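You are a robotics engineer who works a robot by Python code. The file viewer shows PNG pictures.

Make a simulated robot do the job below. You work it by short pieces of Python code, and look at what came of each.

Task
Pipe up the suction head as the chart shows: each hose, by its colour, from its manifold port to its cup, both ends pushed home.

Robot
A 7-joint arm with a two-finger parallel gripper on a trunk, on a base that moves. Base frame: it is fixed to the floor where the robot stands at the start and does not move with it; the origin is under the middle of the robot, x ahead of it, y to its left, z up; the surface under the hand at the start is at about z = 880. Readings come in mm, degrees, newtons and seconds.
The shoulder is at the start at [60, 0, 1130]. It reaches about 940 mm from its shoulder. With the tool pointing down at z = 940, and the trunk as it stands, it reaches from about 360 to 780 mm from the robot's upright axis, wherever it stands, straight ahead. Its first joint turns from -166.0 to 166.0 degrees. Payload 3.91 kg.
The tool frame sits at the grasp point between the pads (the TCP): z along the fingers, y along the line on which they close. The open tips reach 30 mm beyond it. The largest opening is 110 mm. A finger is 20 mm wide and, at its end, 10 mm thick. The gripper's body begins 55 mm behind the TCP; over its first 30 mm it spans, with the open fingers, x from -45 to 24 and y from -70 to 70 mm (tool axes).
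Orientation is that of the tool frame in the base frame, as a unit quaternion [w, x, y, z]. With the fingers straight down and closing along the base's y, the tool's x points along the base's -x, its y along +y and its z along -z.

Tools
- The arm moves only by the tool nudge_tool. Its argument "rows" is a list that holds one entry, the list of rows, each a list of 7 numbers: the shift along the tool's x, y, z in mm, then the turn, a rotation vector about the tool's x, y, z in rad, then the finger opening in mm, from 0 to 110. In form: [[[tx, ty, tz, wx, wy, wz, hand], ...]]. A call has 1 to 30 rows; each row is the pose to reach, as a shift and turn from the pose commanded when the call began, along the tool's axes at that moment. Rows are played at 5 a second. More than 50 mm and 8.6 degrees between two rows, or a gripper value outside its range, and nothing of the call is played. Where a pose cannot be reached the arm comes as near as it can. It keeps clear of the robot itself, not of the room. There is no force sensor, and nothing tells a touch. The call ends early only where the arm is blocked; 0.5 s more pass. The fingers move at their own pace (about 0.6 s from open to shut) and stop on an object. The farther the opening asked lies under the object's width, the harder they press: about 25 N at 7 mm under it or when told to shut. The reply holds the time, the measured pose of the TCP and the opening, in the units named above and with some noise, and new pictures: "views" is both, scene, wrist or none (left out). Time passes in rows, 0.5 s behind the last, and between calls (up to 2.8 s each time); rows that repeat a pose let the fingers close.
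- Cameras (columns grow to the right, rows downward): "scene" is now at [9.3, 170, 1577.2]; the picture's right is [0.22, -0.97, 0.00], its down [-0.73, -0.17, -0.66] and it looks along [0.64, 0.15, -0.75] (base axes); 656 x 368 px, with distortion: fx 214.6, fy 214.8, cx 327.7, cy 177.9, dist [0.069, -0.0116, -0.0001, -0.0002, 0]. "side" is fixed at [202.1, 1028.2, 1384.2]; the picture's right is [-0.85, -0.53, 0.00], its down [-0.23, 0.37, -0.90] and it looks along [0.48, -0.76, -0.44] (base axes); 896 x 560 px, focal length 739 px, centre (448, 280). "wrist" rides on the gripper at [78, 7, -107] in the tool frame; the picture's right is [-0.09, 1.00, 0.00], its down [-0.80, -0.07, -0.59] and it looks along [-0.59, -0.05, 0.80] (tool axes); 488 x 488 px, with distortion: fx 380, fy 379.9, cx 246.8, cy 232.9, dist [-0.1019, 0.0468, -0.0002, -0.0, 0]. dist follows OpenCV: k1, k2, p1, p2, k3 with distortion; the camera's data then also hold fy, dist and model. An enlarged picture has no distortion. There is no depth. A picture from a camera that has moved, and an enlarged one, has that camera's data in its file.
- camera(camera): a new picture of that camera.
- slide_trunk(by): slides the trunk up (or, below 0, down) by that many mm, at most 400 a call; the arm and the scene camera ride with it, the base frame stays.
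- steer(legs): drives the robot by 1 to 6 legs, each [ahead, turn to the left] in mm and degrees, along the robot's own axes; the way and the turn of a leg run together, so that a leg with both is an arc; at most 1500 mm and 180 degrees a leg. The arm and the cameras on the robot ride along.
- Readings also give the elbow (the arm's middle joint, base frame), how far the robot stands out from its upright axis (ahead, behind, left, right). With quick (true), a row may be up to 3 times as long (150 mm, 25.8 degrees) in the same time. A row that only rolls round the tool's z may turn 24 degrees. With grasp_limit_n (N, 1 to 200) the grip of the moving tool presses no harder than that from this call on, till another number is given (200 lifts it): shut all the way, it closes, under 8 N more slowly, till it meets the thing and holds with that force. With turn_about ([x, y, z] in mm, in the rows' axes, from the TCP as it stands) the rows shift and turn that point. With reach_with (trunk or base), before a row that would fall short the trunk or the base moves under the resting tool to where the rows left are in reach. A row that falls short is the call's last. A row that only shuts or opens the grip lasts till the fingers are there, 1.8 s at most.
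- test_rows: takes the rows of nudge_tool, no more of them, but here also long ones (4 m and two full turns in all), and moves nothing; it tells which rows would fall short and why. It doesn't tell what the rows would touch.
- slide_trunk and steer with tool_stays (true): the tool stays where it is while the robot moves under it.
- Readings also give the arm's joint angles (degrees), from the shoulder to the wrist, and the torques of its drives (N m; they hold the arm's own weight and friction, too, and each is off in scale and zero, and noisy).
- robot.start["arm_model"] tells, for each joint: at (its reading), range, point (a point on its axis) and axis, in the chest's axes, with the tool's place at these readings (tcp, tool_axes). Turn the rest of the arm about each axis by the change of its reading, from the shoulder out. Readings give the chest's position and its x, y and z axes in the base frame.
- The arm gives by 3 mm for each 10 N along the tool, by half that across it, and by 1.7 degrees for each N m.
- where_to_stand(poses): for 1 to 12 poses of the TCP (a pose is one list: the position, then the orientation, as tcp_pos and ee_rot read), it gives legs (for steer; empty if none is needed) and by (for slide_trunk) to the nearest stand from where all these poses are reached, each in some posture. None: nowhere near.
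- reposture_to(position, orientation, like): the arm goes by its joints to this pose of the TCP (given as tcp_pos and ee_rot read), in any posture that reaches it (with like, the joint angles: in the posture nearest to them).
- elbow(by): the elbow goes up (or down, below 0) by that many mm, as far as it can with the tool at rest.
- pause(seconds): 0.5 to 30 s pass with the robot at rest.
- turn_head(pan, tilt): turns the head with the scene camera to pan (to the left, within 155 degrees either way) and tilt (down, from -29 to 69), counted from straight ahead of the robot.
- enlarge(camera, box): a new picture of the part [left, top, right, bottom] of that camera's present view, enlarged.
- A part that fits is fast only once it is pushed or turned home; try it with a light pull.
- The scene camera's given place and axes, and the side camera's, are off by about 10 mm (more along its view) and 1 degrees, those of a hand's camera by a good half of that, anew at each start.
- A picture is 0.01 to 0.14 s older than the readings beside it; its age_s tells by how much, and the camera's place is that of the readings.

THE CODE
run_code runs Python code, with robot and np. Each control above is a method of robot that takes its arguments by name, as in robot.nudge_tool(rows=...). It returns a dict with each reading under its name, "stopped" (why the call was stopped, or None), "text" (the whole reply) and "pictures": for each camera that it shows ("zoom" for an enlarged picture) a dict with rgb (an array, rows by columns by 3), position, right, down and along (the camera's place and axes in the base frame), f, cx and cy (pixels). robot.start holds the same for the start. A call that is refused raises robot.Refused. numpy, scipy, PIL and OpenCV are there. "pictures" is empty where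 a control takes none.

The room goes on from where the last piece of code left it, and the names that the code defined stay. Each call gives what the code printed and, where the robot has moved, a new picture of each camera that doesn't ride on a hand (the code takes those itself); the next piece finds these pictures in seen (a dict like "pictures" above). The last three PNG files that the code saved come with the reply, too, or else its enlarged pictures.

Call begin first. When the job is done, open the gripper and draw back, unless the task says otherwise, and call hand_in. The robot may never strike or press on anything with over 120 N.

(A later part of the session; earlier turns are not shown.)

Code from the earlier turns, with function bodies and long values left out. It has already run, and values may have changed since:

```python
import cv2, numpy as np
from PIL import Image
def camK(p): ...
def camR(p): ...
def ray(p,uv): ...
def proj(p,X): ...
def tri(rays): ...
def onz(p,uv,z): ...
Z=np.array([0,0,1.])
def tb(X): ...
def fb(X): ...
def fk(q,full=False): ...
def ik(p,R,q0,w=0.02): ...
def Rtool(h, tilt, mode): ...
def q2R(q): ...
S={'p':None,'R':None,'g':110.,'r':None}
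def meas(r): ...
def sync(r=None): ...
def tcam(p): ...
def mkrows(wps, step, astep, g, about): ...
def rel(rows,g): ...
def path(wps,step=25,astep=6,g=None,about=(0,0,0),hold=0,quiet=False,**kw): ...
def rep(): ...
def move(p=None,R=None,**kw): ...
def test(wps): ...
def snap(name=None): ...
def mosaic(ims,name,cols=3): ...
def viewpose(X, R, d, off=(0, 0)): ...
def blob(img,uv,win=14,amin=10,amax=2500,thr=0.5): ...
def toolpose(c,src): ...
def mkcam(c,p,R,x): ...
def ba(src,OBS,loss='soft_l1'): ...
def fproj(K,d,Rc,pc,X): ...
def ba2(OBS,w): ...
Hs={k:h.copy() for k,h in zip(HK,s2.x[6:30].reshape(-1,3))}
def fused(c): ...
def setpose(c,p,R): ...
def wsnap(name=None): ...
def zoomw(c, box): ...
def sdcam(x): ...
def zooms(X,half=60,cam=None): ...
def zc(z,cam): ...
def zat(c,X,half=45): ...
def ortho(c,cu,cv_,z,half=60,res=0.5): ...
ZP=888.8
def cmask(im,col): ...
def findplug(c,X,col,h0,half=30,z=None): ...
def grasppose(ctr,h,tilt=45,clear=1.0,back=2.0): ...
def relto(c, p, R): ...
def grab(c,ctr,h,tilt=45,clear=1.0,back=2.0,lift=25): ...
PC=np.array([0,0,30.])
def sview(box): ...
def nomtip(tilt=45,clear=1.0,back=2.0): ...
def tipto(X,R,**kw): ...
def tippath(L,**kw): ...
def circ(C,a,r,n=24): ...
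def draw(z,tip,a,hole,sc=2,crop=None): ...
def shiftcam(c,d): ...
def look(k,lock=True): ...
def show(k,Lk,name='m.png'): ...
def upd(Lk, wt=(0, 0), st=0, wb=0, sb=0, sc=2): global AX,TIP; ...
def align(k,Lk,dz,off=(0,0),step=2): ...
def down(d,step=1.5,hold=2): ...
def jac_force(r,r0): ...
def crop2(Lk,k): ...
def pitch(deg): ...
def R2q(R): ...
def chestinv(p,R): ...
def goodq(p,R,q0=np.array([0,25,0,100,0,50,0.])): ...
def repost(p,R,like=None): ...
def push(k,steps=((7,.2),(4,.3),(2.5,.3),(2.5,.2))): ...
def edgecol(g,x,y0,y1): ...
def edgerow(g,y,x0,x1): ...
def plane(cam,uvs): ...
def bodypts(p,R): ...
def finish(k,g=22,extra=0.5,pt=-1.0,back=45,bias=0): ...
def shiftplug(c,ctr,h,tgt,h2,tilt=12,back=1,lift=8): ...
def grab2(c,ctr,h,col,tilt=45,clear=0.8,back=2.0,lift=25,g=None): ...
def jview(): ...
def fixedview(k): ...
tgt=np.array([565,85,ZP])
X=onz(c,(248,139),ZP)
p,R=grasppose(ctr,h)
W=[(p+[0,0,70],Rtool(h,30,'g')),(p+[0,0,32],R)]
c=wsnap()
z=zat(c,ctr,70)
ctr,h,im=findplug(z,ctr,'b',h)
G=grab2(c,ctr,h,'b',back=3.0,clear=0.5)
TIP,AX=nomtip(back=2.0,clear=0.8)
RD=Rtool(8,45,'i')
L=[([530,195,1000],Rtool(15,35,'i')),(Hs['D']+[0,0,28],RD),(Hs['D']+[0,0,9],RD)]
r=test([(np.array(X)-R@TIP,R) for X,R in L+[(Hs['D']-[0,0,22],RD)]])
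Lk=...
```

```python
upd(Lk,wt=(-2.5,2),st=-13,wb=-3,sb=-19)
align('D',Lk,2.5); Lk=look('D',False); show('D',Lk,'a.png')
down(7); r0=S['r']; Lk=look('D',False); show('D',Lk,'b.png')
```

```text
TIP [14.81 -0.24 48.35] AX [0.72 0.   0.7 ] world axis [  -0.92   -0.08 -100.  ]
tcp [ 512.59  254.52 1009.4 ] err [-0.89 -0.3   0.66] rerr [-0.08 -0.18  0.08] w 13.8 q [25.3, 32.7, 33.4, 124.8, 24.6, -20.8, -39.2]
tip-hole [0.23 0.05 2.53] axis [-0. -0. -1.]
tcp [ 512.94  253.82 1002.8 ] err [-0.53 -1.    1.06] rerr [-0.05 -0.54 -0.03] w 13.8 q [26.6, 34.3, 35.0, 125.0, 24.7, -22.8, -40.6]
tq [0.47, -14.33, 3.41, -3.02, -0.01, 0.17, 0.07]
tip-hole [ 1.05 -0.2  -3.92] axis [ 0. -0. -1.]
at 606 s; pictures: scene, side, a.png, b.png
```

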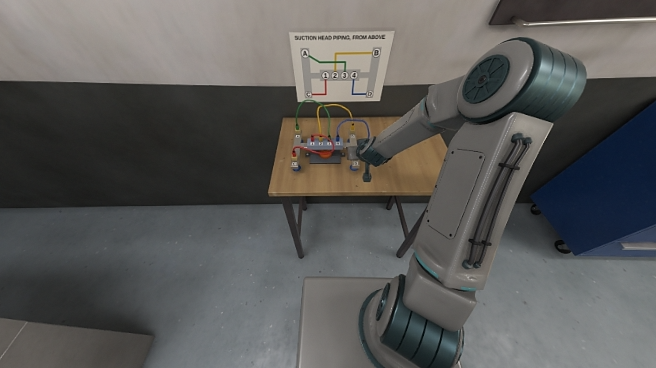

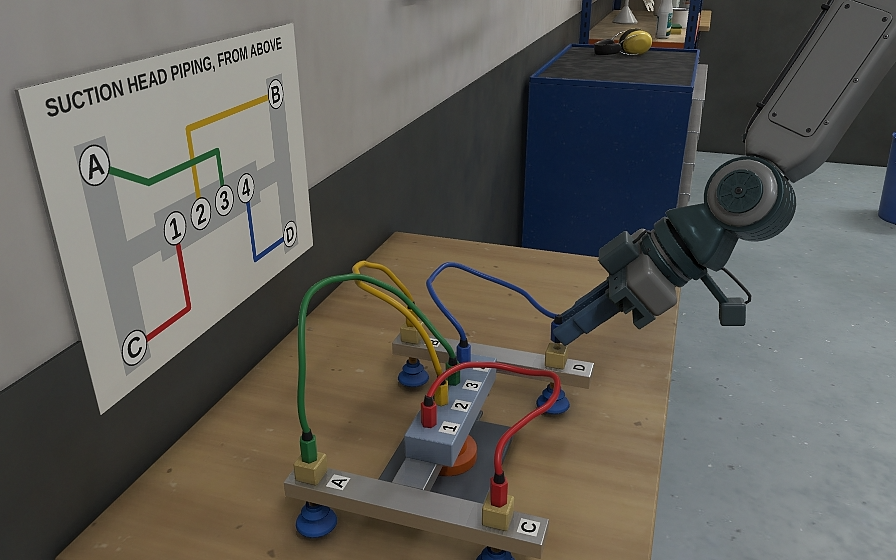

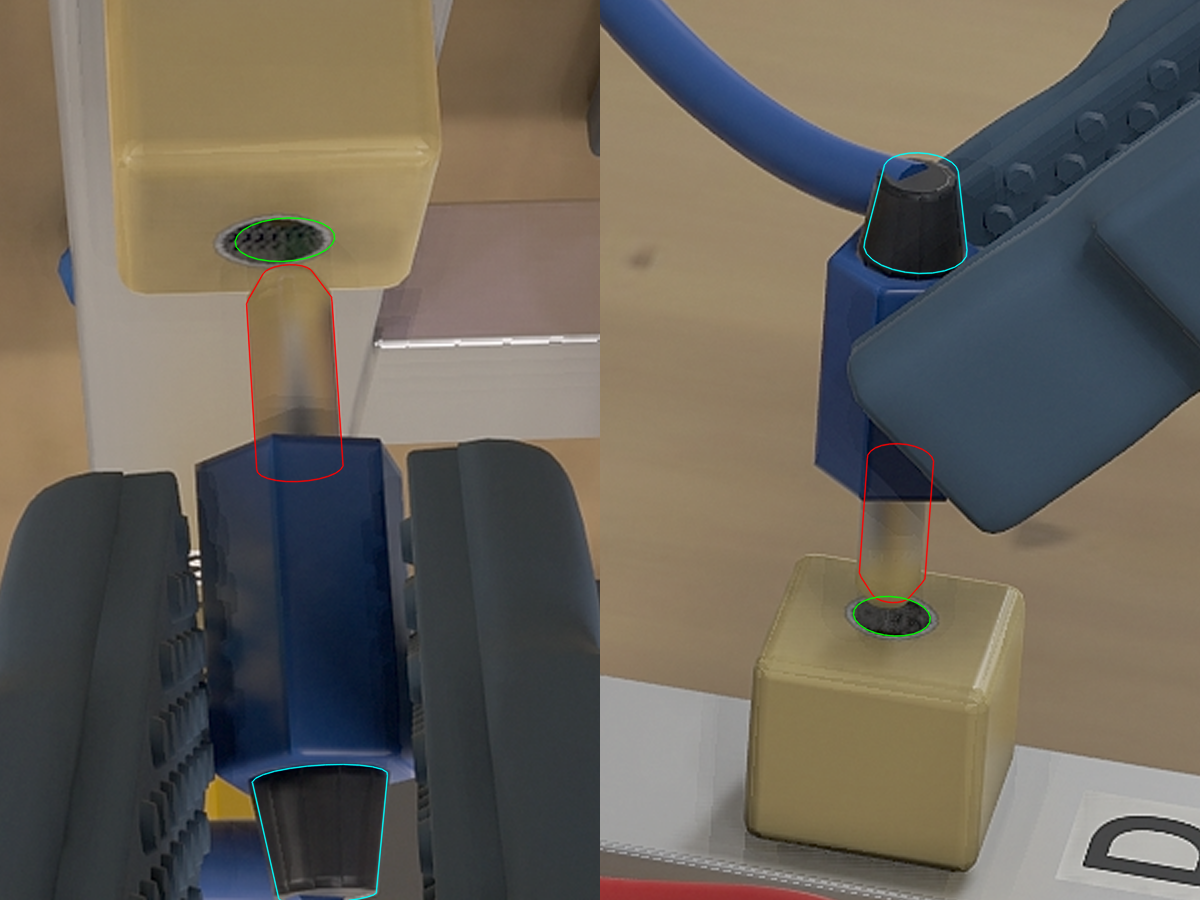

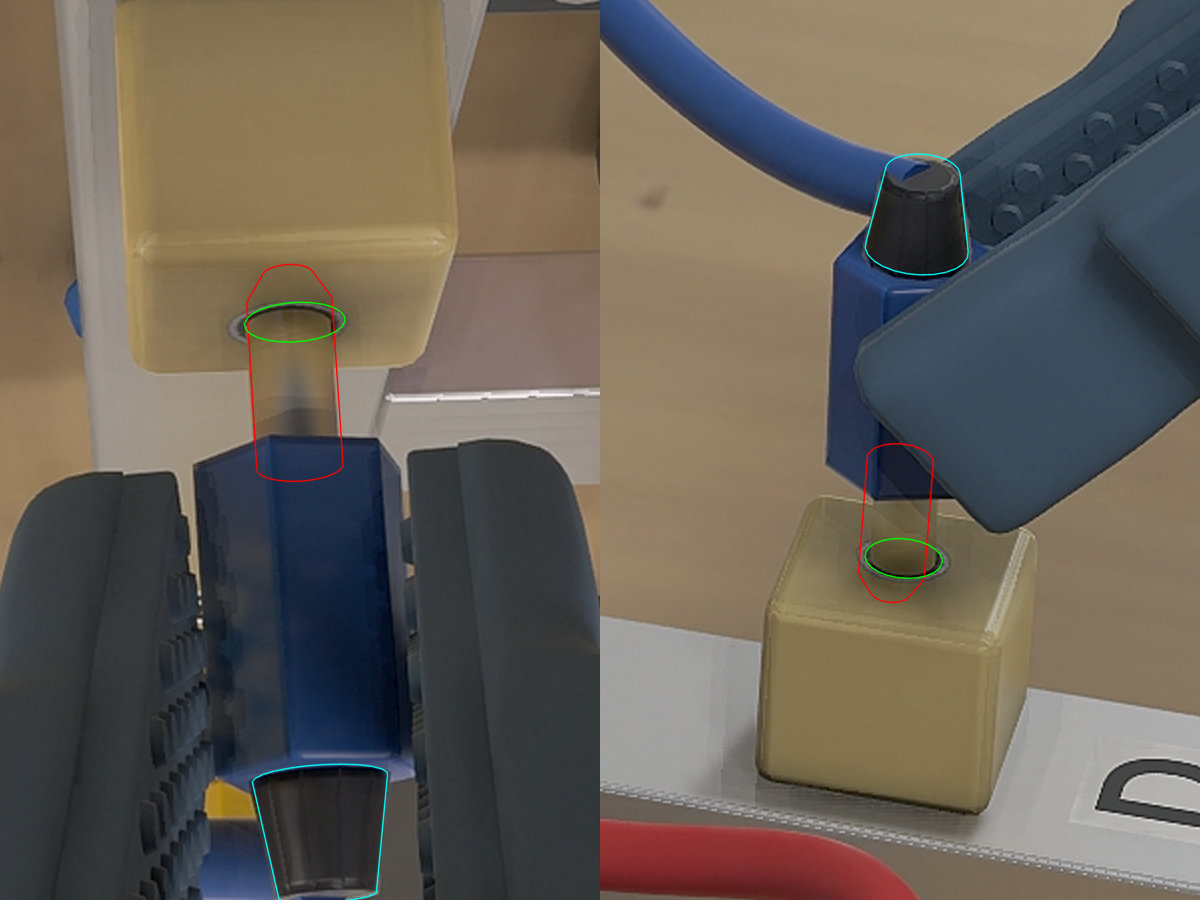

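```python
push('D')
```

```text
err [ 0.01 -2.6   2.98] F [ 1.14 -0.05 -1.48] depth [ 0.7  -1.55 -8.61] w 13.8
err [ 0.49 -1.55  6.05] F [ 1.15 -0.11 -8.25] depth [ 1.25 -0.86 -9.02] w 13.8
err [-0.4  -1.51  4.93] F [-0.13  0.23 -5.96] depth [  1.15  -0.52 -13.15] w 13.8
err [-1.39 -1.74  6.15] F [ 3.    1.39 -9.77] depth [  0.38  -0.91 -13.96] w 13.8
at 611 s; pictures: scene, side, m.png
```

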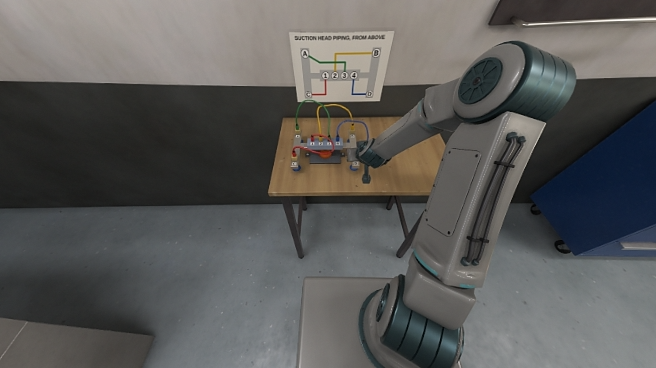

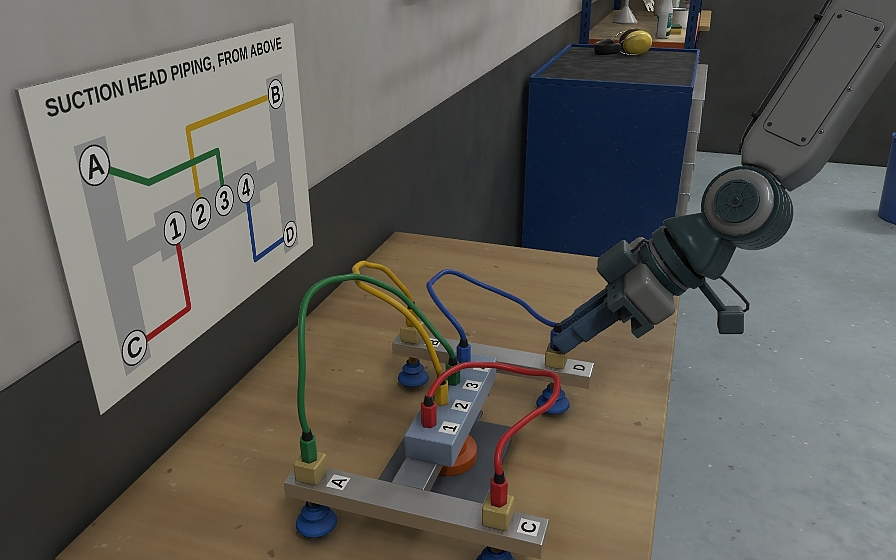

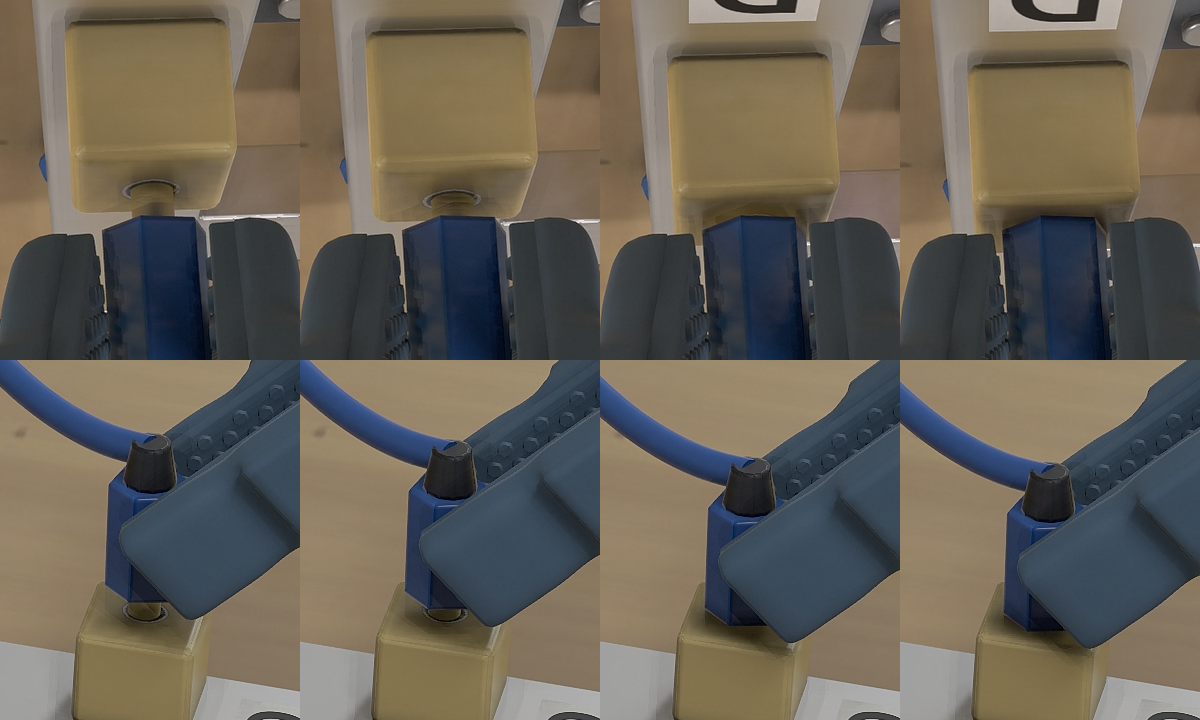

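```python
finish('D',g=26,extra=1.5,bias=0.5,back=60)
move(S['p']+[-20,0,100],step=20,hold=2)
```

```text
pressed [-1.51 -1.82  7.55] [  1.09   0.09 -10.07]
pulled: dz 0.09999999999990905 [-1.03 -1.81 -0.98] [-1.43 -0.42  6.68]
tcp [ 469.38  248.28 1032.6 ] err [-1.69 -0.6  -0.51] rerr [-0.31 -0.28 -0.27] w 25.8 q [31.2, 25.9, 38.3, 132.4, 22.9, -21.1, -36.1]
tcp [ 450.98  249.03 1131.5 ] err [-0.09  0.16 -1.61] rerr [-0.32 -0.38 -0.28] w 25.8 q [38.9, 7.8, 43.8, 131.3, 23.3, -2.9, -30.1]
at 618 s; pictures: scene, side, m.png
```

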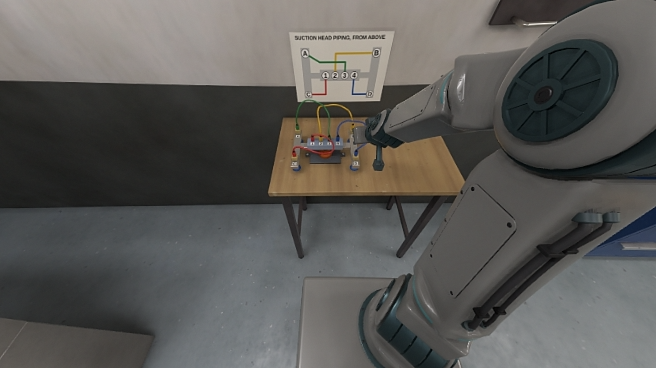

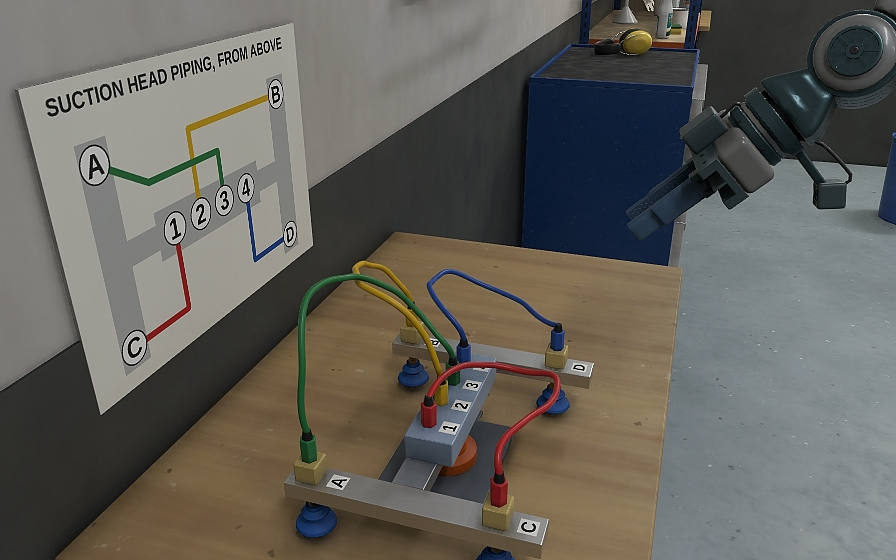

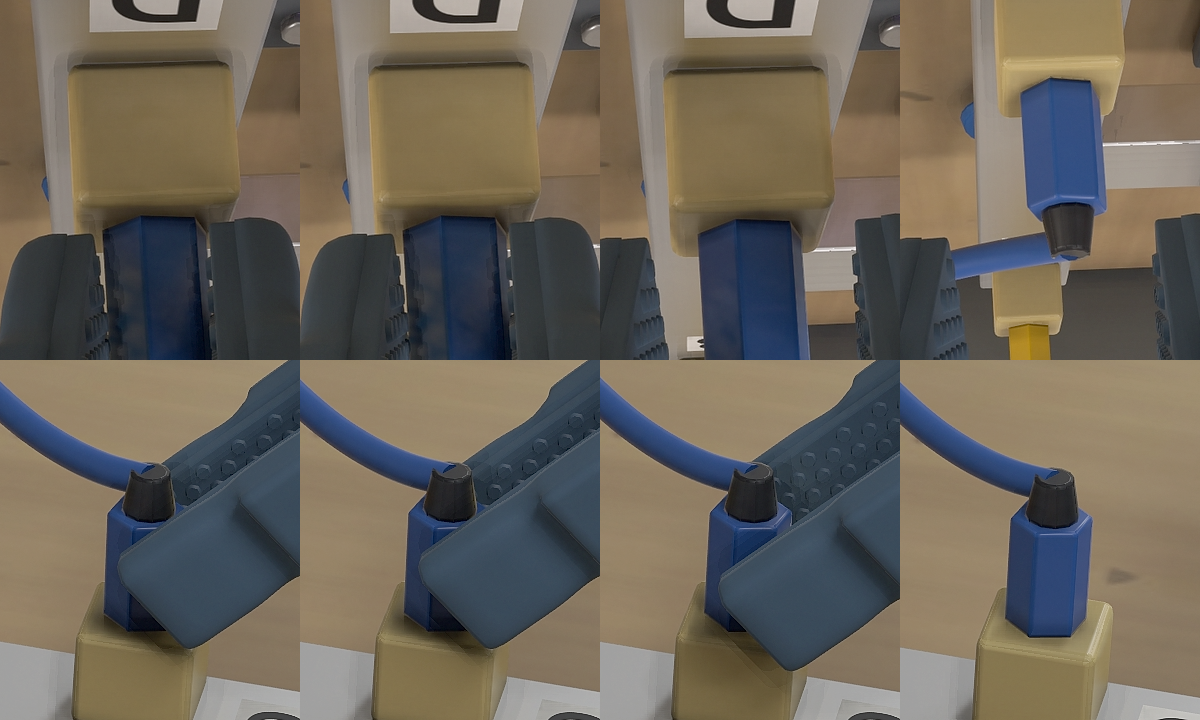

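```python
move(S['p']+[0,0,60],g=110,hold=3,quiet=True)
repost([470,380,1200],Rtool(0,8,'i'))
robot.pause(seconds=3); S['r']=robot.pause(seconds=0.5)
ims=[]
for k in ['1','C','2','B','3','A','4','D']:
    zz=zooms(Hs[k]+[0,0,12],47); im=draw(zz,Hs[k]-[0,0,14],-Z,None,1,(Hs[k]+[0,0,12],(240,330))).copy(); cv2.putText(im,k,(8,28),0,1,(255,255,255),2); ims.append(im)
mosaic(ims,'m.png',4)
c=wsnap(); Image.fromarray(zoomw(c,[100,0,400,300])['rgb'][::-1,::-1].copy()).save('w.png')
Image.fromarray(sview([250,230,680,540])).save('s.png')
```

```text
like [-16.  19.   4.  89.  -4.  64.  21.] 0.00423992593836438
None
tcp [ 470.65  380.48 1199.5 ] err [ 0.65  0.48 -0.5 ] rerr [ 0.02 -0.08 -0.22] w 110.2 q [-15.4, 19.5, 5.0, 88.9, -4.8, 64.3, 21.1]
at 626 s; pictures: scene, side, m.png, w.png, s.png
```

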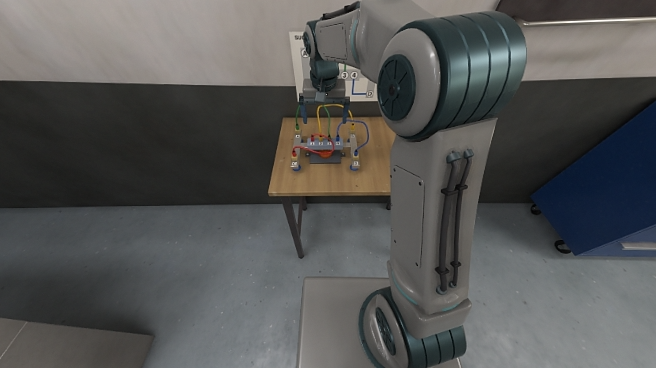

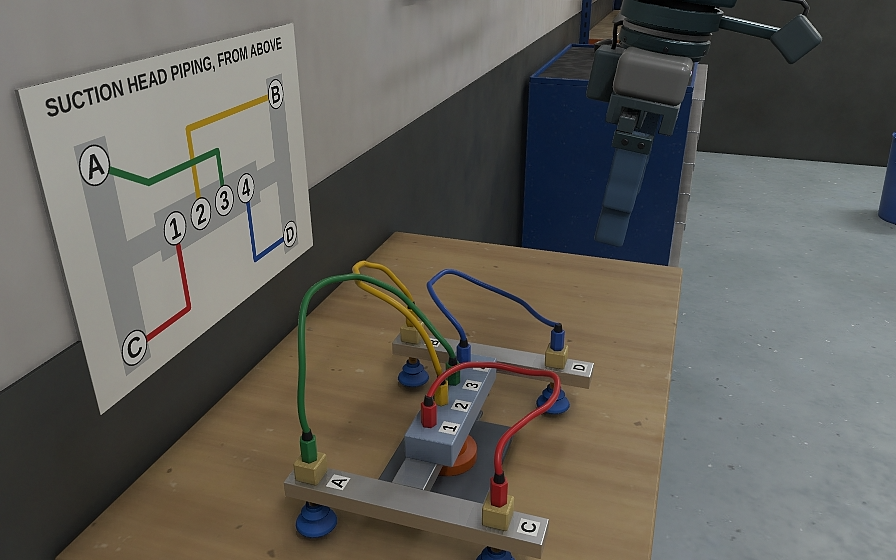

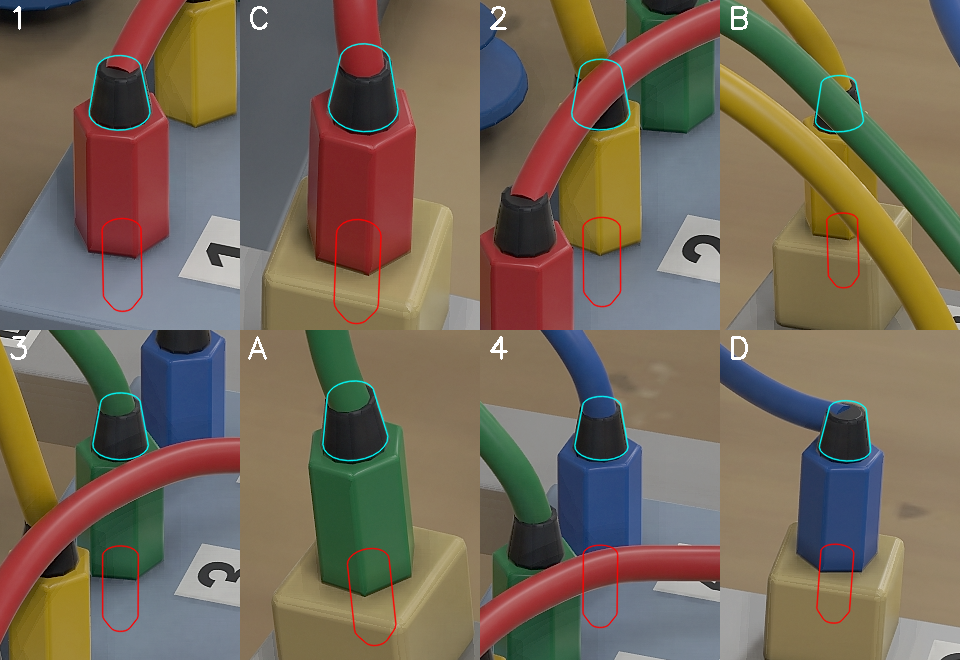

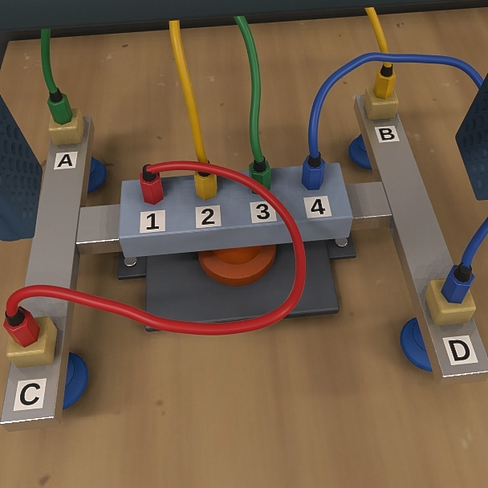

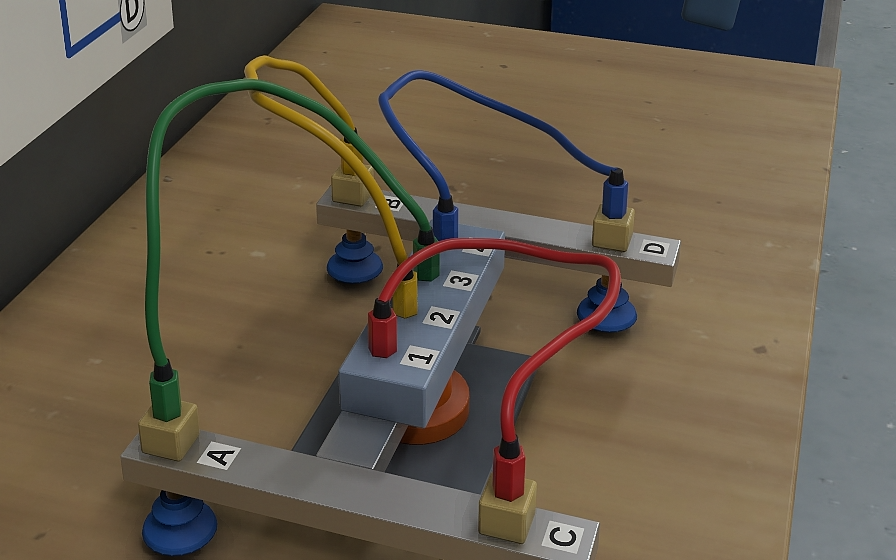

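Request:
hand_in()

```text
Handed in.
```

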